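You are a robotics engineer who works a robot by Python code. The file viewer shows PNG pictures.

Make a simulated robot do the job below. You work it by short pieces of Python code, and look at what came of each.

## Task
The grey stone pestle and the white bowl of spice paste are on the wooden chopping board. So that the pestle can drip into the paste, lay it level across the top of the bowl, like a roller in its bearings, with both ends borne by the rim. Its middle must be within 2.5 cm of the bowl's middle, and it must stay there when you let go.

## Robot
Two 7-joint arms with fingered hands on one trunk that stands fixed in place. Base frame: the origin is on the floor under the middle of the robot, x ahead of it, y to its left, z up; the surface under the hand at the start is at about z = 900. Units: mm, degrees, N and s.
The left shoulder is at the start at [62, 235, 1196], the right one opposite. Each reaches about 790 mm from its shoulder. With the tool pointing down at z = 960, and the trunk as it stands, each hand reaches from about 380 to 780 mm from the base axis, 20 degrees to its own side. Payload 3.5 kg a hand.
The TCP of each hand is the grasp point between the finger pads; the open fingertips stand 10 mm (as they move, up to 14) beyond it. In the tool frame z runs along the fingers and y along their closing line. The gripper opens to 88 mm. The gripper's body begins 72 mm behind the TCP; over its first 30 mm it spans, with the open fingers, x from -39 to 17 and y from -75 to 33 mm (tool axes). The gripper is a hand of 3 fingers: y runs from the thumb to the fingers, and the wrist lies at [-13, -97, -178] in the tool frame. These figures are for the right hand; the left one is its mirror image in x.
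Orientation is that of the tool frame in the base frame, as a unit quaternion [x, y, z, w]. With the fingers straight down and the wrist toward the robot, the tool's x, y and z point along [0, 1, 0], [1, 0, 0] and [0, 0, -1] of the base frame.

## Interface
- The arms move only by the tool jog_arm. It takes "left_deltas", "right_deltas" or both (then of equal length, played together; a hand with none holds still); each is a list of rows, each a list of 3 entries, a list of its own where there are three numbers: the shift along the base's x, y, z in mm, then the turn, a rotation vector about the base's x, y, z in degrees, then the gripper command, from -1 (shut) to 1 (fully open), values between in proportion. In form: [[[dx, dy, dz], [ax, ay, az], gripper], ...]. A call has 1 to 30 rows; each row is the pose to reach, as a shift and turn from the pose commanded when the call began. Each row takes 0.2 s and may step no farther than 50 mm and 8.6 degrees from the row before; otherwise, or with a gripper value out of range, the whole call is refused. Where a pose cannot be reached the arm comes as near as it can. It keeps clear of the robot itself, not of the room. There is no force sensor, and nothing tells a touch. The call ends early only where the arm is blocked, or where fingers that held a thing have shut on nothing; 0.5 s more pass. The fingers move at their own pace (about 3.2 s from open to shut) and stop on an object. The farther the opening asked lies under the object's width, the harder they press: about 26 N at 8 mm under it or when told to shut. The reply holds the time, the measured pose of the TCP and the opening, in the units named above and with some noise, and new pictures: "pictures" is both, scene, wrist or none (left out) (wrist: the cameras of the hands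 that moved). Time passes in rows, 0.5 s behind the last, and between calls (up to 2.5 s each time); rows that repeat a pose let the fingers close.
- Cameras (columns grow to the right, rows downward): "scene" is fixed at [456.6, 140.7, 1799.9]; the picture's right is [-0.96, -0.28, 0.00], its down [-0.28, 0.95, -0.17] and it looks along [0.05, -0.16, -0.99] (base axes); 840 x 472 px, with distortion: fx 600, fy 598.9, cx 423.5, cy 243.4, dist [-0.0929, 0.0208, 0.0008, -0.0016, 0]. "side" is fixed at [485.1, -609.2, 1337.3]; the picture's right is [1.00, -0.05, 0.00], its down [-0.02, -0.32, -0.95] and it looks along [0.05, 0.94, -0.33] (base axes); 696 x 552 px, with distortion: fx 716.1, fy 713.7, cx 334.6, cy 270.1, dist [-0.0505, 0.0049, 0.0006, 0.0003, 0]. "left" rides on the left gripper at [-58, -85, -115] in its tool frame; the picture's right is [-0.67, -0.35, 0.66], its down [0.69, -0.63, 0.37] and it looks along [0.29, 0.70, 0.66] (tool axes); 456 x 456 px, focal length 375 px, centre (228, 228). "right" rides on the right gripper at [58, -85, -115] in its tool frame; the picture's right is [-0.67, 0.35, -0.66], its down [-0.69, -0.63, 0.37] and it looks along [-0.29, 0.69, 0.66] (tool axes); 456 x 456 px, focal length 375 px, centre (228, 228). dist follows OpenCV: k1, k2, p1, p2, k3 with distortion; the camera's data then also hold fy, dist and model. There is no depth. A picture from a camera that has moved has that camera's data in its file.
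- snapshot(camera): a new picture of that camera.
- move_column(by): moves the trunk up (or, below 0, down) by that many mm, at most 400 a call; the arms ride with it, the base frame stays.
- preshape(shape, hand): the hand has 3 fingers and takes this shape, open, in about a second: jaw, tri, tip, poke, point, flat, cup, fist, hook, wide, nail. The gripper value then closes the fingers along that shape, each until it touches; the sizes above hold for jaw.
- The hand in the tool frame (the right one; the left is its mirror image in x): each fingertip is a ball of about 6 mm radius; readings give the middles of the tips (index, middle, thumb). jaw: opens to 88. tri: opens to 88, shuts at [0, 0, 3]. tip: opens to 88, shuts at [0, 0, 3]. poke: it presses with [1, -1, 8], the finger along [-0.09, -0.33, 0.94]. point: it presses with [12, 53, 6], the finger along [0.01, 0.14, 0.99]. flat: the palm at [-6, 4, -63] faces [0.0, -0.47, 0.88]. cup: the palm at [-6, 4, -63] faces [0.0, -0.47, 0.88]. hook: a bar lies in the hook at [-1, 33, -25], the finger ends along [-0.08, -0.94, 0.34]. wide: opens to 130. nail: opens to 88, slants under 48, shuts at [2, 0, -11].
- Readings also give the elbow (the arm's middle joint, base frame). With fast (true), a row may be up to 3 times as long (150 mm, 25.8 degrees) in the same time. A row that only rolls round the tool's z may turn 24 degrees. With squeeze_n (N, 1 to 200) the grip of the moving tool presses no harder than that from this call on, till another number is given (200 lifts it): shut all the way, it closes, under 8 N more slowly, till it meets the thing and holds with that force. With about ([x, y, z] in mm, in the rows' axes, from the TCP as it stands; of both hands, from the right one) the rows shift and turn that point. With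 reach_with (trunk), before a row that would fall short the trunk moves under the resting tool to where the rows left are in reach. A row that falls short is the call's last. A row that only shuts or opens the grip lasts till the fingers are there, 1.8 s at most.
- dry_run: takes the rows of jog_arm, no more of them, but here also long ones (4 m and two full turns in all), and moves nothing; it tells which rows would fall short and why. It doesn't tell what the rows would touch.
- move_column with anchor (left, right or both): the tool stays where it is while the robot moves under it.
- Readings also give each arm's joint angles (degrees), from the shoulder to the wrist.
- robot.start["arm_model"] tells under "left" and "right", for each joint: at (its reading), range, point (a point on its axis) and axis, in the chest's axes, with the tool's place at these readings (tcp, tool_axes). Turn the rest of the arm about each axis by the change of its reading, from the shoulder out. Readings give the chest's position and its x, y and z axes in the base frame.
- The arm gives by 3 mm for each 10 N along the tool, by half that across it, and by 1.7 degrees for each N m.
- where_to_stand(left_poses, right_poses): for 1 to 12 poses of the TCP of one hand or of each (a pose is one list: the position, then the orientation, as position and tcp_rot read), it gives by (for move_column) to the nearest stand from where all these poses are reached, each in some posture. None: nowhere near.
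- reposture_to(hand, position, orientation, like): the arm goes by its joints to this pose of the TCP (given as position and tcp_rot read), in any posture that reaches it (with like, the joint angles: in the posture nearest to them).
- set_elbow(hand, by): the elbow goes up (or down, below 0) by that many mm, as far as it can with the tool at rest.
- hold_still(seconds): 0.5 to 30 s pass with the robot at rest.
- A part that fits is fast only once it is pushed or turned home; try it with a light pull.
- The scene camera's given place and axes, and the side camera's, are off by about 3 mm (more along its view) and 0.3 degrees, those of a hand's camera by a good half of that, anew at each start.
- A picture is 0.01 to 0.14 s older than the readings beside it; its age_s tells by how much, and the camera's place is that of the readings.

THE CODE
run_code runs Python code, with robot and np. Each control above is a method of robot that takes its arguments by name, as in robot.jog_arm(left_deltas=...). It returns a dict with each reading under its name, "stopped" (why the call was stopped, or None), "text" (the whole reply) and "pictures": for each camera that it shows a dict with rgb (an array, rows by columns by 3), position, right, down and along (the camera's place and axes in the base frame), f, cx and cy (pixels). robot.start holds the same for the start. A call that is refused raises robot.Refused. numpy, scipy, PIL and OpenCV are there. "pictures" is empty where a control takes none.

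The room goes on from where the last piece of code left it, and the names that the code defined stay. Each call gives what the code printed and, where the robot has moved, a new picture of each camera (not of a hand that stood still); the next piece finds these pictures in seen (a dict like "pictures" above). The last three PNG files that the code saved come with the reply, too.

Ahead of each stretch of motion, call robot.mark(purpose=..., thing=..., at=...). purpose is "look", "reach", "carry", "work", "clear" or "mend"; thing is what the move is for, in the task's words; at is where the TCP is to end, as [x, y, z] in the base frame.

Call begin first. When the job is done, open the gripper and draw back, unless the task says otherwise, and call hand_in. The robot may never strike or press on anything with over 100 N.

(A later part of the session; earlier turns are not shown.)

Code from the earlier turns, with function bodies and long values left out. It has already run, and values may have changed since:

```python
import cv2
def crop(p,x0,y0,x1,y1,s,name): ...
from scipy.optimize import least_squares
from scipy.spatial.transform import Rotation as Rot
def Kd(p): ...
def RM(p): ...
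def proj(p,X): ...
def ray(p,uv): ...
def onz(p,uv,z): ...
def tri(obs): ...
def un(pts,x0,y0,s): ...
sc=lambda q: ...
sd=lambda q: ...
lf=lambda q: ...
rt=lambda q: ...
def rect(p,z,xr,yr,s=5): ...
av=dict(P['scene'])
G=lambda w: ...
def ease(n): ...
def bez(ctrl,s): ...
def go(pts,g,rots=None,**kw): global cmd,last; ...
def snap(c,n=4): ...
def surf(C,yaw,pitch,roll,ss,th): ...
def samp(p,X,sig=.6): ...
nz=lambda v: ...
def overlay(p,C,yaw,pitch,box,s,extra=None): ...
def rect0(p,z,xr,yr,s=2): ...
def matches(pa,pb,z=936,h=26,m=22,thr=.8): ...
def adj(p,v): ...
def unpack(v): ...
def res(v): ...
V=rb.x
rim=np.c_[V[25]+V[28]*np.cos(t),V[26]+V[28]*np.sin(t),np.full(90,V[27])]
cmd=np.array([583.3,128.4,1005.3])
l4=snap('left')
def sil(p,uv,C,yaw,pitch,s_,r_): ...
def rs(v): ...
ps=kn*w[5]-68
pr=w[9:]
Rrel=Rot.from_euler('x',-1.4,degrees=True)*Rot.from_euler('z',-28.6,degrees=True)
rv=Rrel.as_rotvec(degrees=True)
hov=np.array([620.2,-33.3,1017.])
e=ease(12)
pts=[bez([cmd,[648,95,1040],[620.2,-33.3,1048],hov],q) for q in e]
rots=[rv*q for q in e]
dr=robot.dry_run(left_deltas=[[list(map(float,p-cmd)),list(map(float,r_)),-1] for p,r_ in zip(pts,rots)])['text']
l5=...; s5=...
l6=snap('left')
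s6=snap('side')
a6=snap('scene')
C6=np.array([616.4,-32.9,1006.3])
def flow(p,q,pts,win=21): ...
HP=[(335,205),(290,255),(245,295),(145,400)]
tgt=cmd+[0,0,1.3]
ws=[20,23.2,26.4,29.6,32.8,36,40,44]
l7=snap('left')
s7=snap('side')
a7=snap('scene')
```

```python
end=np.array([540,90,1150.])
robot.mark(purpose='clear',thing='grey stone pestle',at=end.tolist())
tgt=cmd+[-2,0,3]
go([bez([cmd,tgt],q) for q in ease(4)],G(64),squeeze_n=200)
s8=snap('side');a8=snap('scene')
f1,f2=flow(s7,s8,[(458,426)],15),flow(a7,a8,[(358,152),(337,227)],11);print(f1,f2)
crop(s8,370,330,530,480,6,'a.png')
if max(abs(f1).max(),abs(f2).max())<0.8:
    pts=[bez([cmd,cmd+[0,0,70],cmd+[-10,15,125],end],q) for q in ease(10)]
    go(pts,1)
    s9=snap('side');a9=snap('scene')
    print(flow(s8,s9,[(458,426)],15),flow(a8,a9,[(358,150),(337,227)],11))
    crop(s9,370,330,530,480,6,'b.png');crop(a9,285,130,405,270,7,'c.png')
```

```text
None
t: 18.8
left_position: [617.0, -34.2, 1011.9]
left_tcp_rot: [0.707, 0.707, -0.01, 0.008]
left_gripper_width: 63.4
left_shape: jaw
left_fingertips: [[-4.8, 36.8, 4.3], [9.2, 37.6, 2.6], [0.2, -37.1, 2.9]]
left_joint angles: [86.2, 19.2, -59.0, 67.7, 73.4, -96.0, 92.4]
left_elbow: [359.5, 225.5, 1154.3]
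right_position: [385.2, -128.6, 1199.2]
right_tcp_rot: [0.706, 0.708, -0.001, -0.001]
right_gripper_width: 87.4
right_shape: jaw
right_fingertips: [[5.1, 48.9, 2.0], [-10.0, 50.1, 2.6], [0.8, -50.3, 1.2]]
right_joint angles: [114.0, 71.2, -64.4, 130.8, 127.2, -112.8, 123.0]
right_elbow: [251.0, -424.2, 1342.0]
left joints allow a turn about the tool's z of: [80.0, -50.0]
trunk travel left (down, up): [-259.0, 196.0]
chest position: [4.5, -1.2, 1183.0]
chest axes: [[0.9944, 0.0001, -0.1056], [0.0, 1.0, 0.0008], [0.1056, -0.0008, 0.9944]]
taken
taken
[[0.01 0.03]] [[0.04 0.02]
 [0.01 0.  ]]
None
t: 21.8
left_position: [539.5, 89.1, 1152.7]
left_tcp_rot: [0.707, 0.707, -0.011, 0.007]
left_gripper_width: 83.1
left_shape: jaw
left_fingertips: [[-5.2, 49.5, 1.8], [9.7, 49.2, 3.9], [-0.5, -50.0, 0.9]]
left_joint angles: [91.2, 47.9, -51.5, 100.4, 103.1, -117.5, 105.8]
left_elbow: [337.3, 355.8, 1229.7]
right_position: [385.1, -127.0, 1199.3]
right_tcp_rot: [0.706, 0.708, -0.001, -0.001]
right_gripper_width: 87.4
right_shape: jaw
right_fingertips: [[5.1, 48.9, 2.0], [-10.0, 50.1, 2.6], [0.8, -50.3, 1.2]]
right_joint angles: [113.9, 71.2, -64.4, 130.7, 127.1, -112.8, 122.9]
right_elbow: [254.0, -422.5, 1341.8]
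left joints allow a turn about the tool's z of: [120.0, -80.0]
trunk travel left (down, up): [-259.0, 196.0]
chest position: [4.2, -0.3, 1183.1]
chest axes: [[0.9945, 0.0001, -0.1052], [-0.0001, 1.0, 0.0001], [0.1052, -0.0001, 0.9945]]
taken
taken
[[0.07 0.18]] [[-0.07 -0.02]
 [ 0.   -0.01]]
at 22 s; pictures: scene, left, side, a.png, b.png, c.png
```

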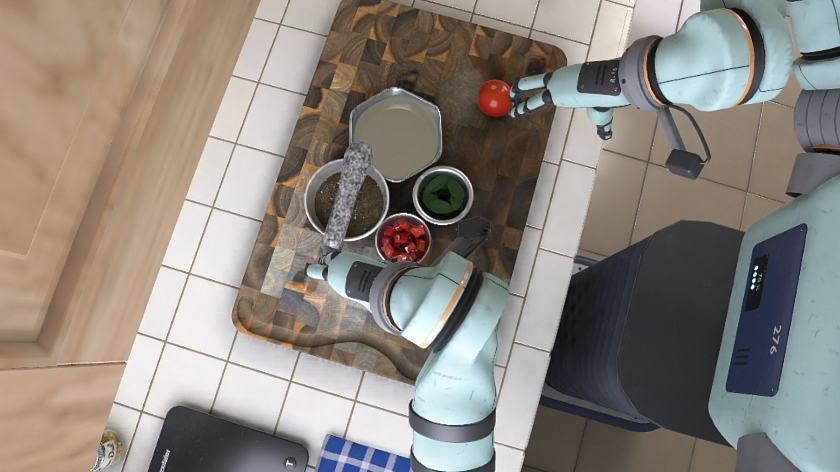

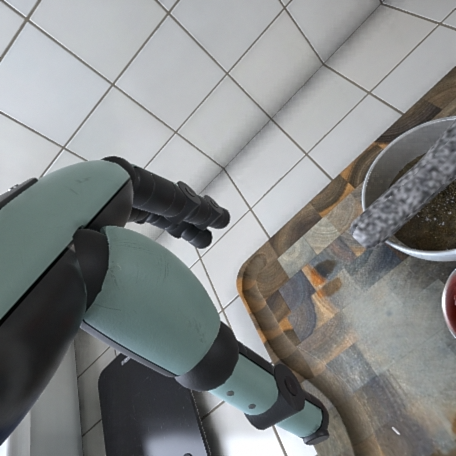

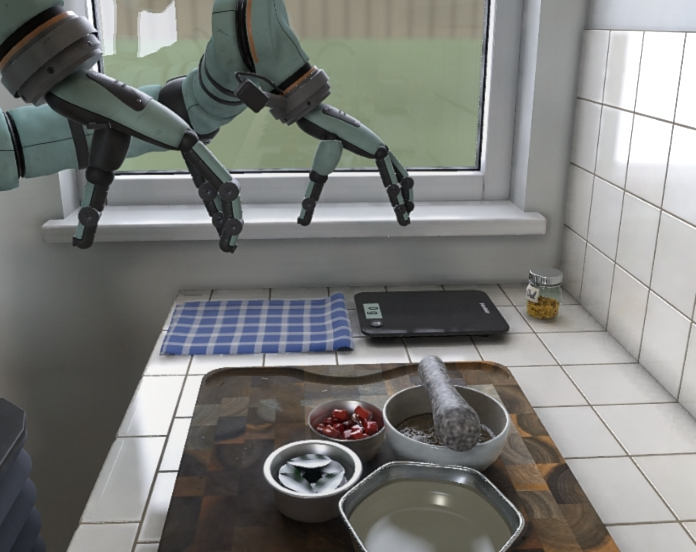

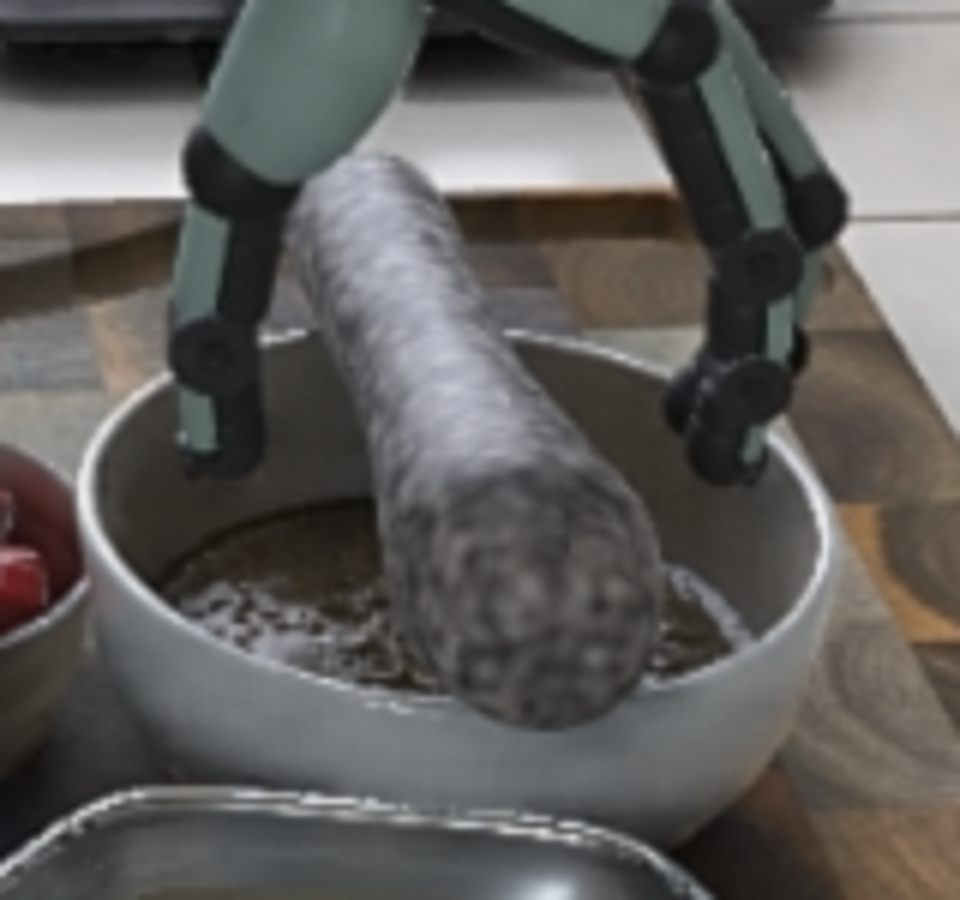

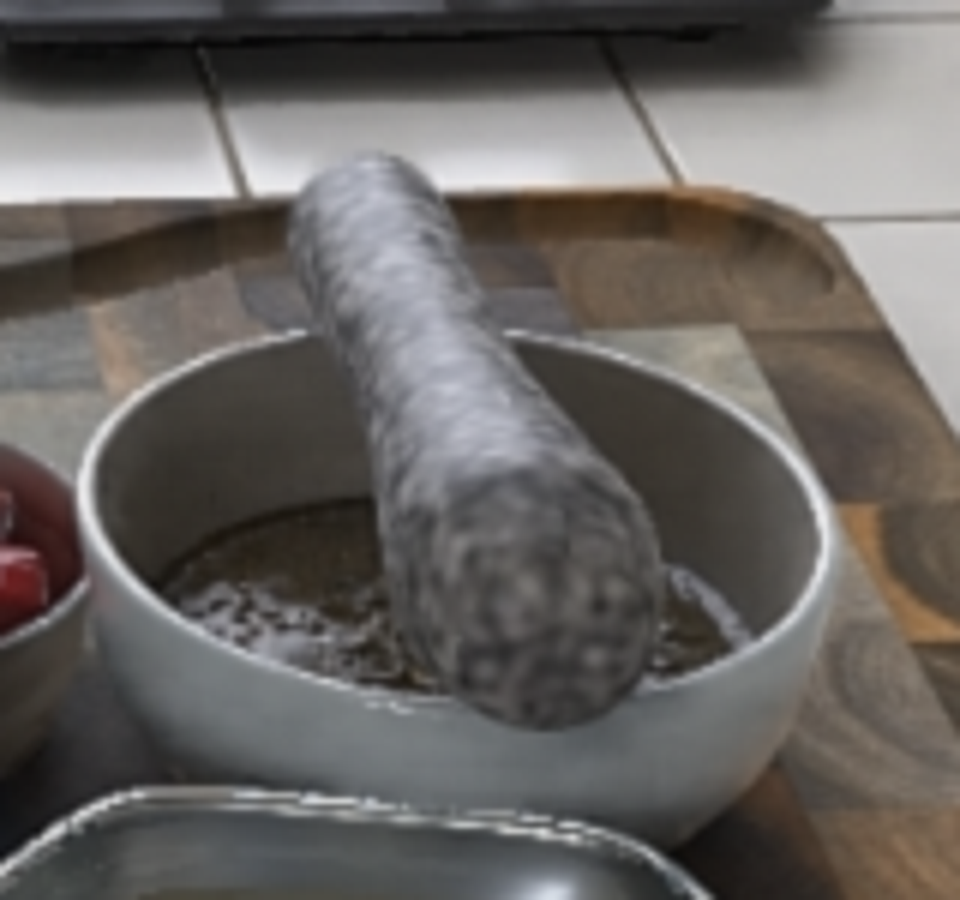

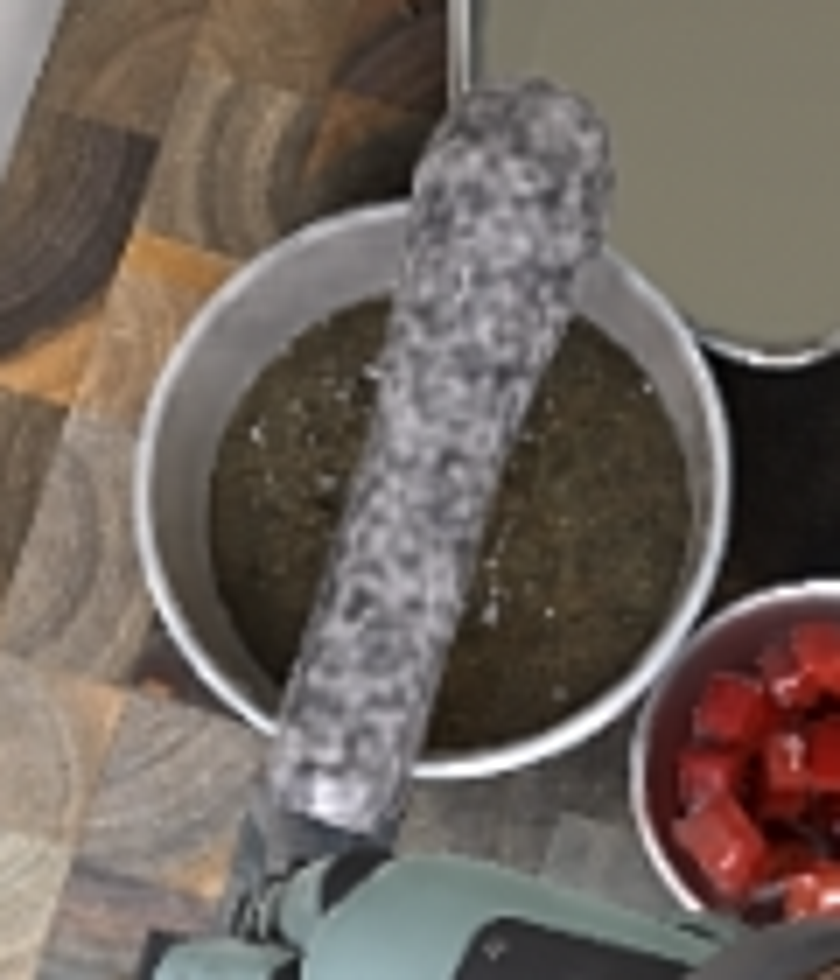

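```python
c9=un([(415,190),(430,140),(470,90),(535,78),(585,100),(608,150),(603,240),(570,315),(520,420),(480,530),(445,660),(410,780),(375,830),(320,828),(278,800),(275,740),(305,635),(345,510),(380,390),(400,280)],285,130,7)
d9=un([(290,235),(305,185),(370,153),(420,172),(450,215),(510,340),(570,420),(640,500),(665,580),(650,660),(610,710),(545,729),(480,710),(420,660),(385,580),(372,450),(335,350),(305,285)],370,330,6)
r9=least_squares(lambda v:np.r_[sil(adj(a9,V[:6]),c9,v[:3],v[3],v[4],ps,pr),sil(adj(s9,V[6:12]),d9,v[:3],v[3],v[4],ps,pr)],[614,-33,1008,.7,-2.8])
v=r9.x;ax=Rot.from_euler('ZX',v[3:],degrees=True).apply([0,1,0]);mid=v[:3]+ax*(ps[0]+ps[-1])/2
print(v,r9.fun.std(),'offset',np.linalg.norm(mid[:2]-V[25:27]),'overhang',[np.linalg.norm((v[:3]+ax*q)[:2]-V[25:27])-V[28] for q in (ps[0],ps[-1])])
print(flow(av,a9,[(308,200),(443,195),(403,235),(398,90),(490,98),(240,320)],15))
```

```text
[ 614.6   -32.76 1007.48    0.53   -2.7 ] 0.48090604256604974 offset 3.0290036575590946 overhang [np.float64(19.952392833926453), np.float64(15.173620425841307)]
[[-0.12  0.31]
 [-0.04 -0.03]
 [-0.02  0.08]
 [ 0.06 -0.34]
 [-0.04  0.11]
 [-0.01 -0.02]]
at 22 s; pictures: none, as the robot has not moved
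```

Request:
hand_in()

```text
Handed in.
```

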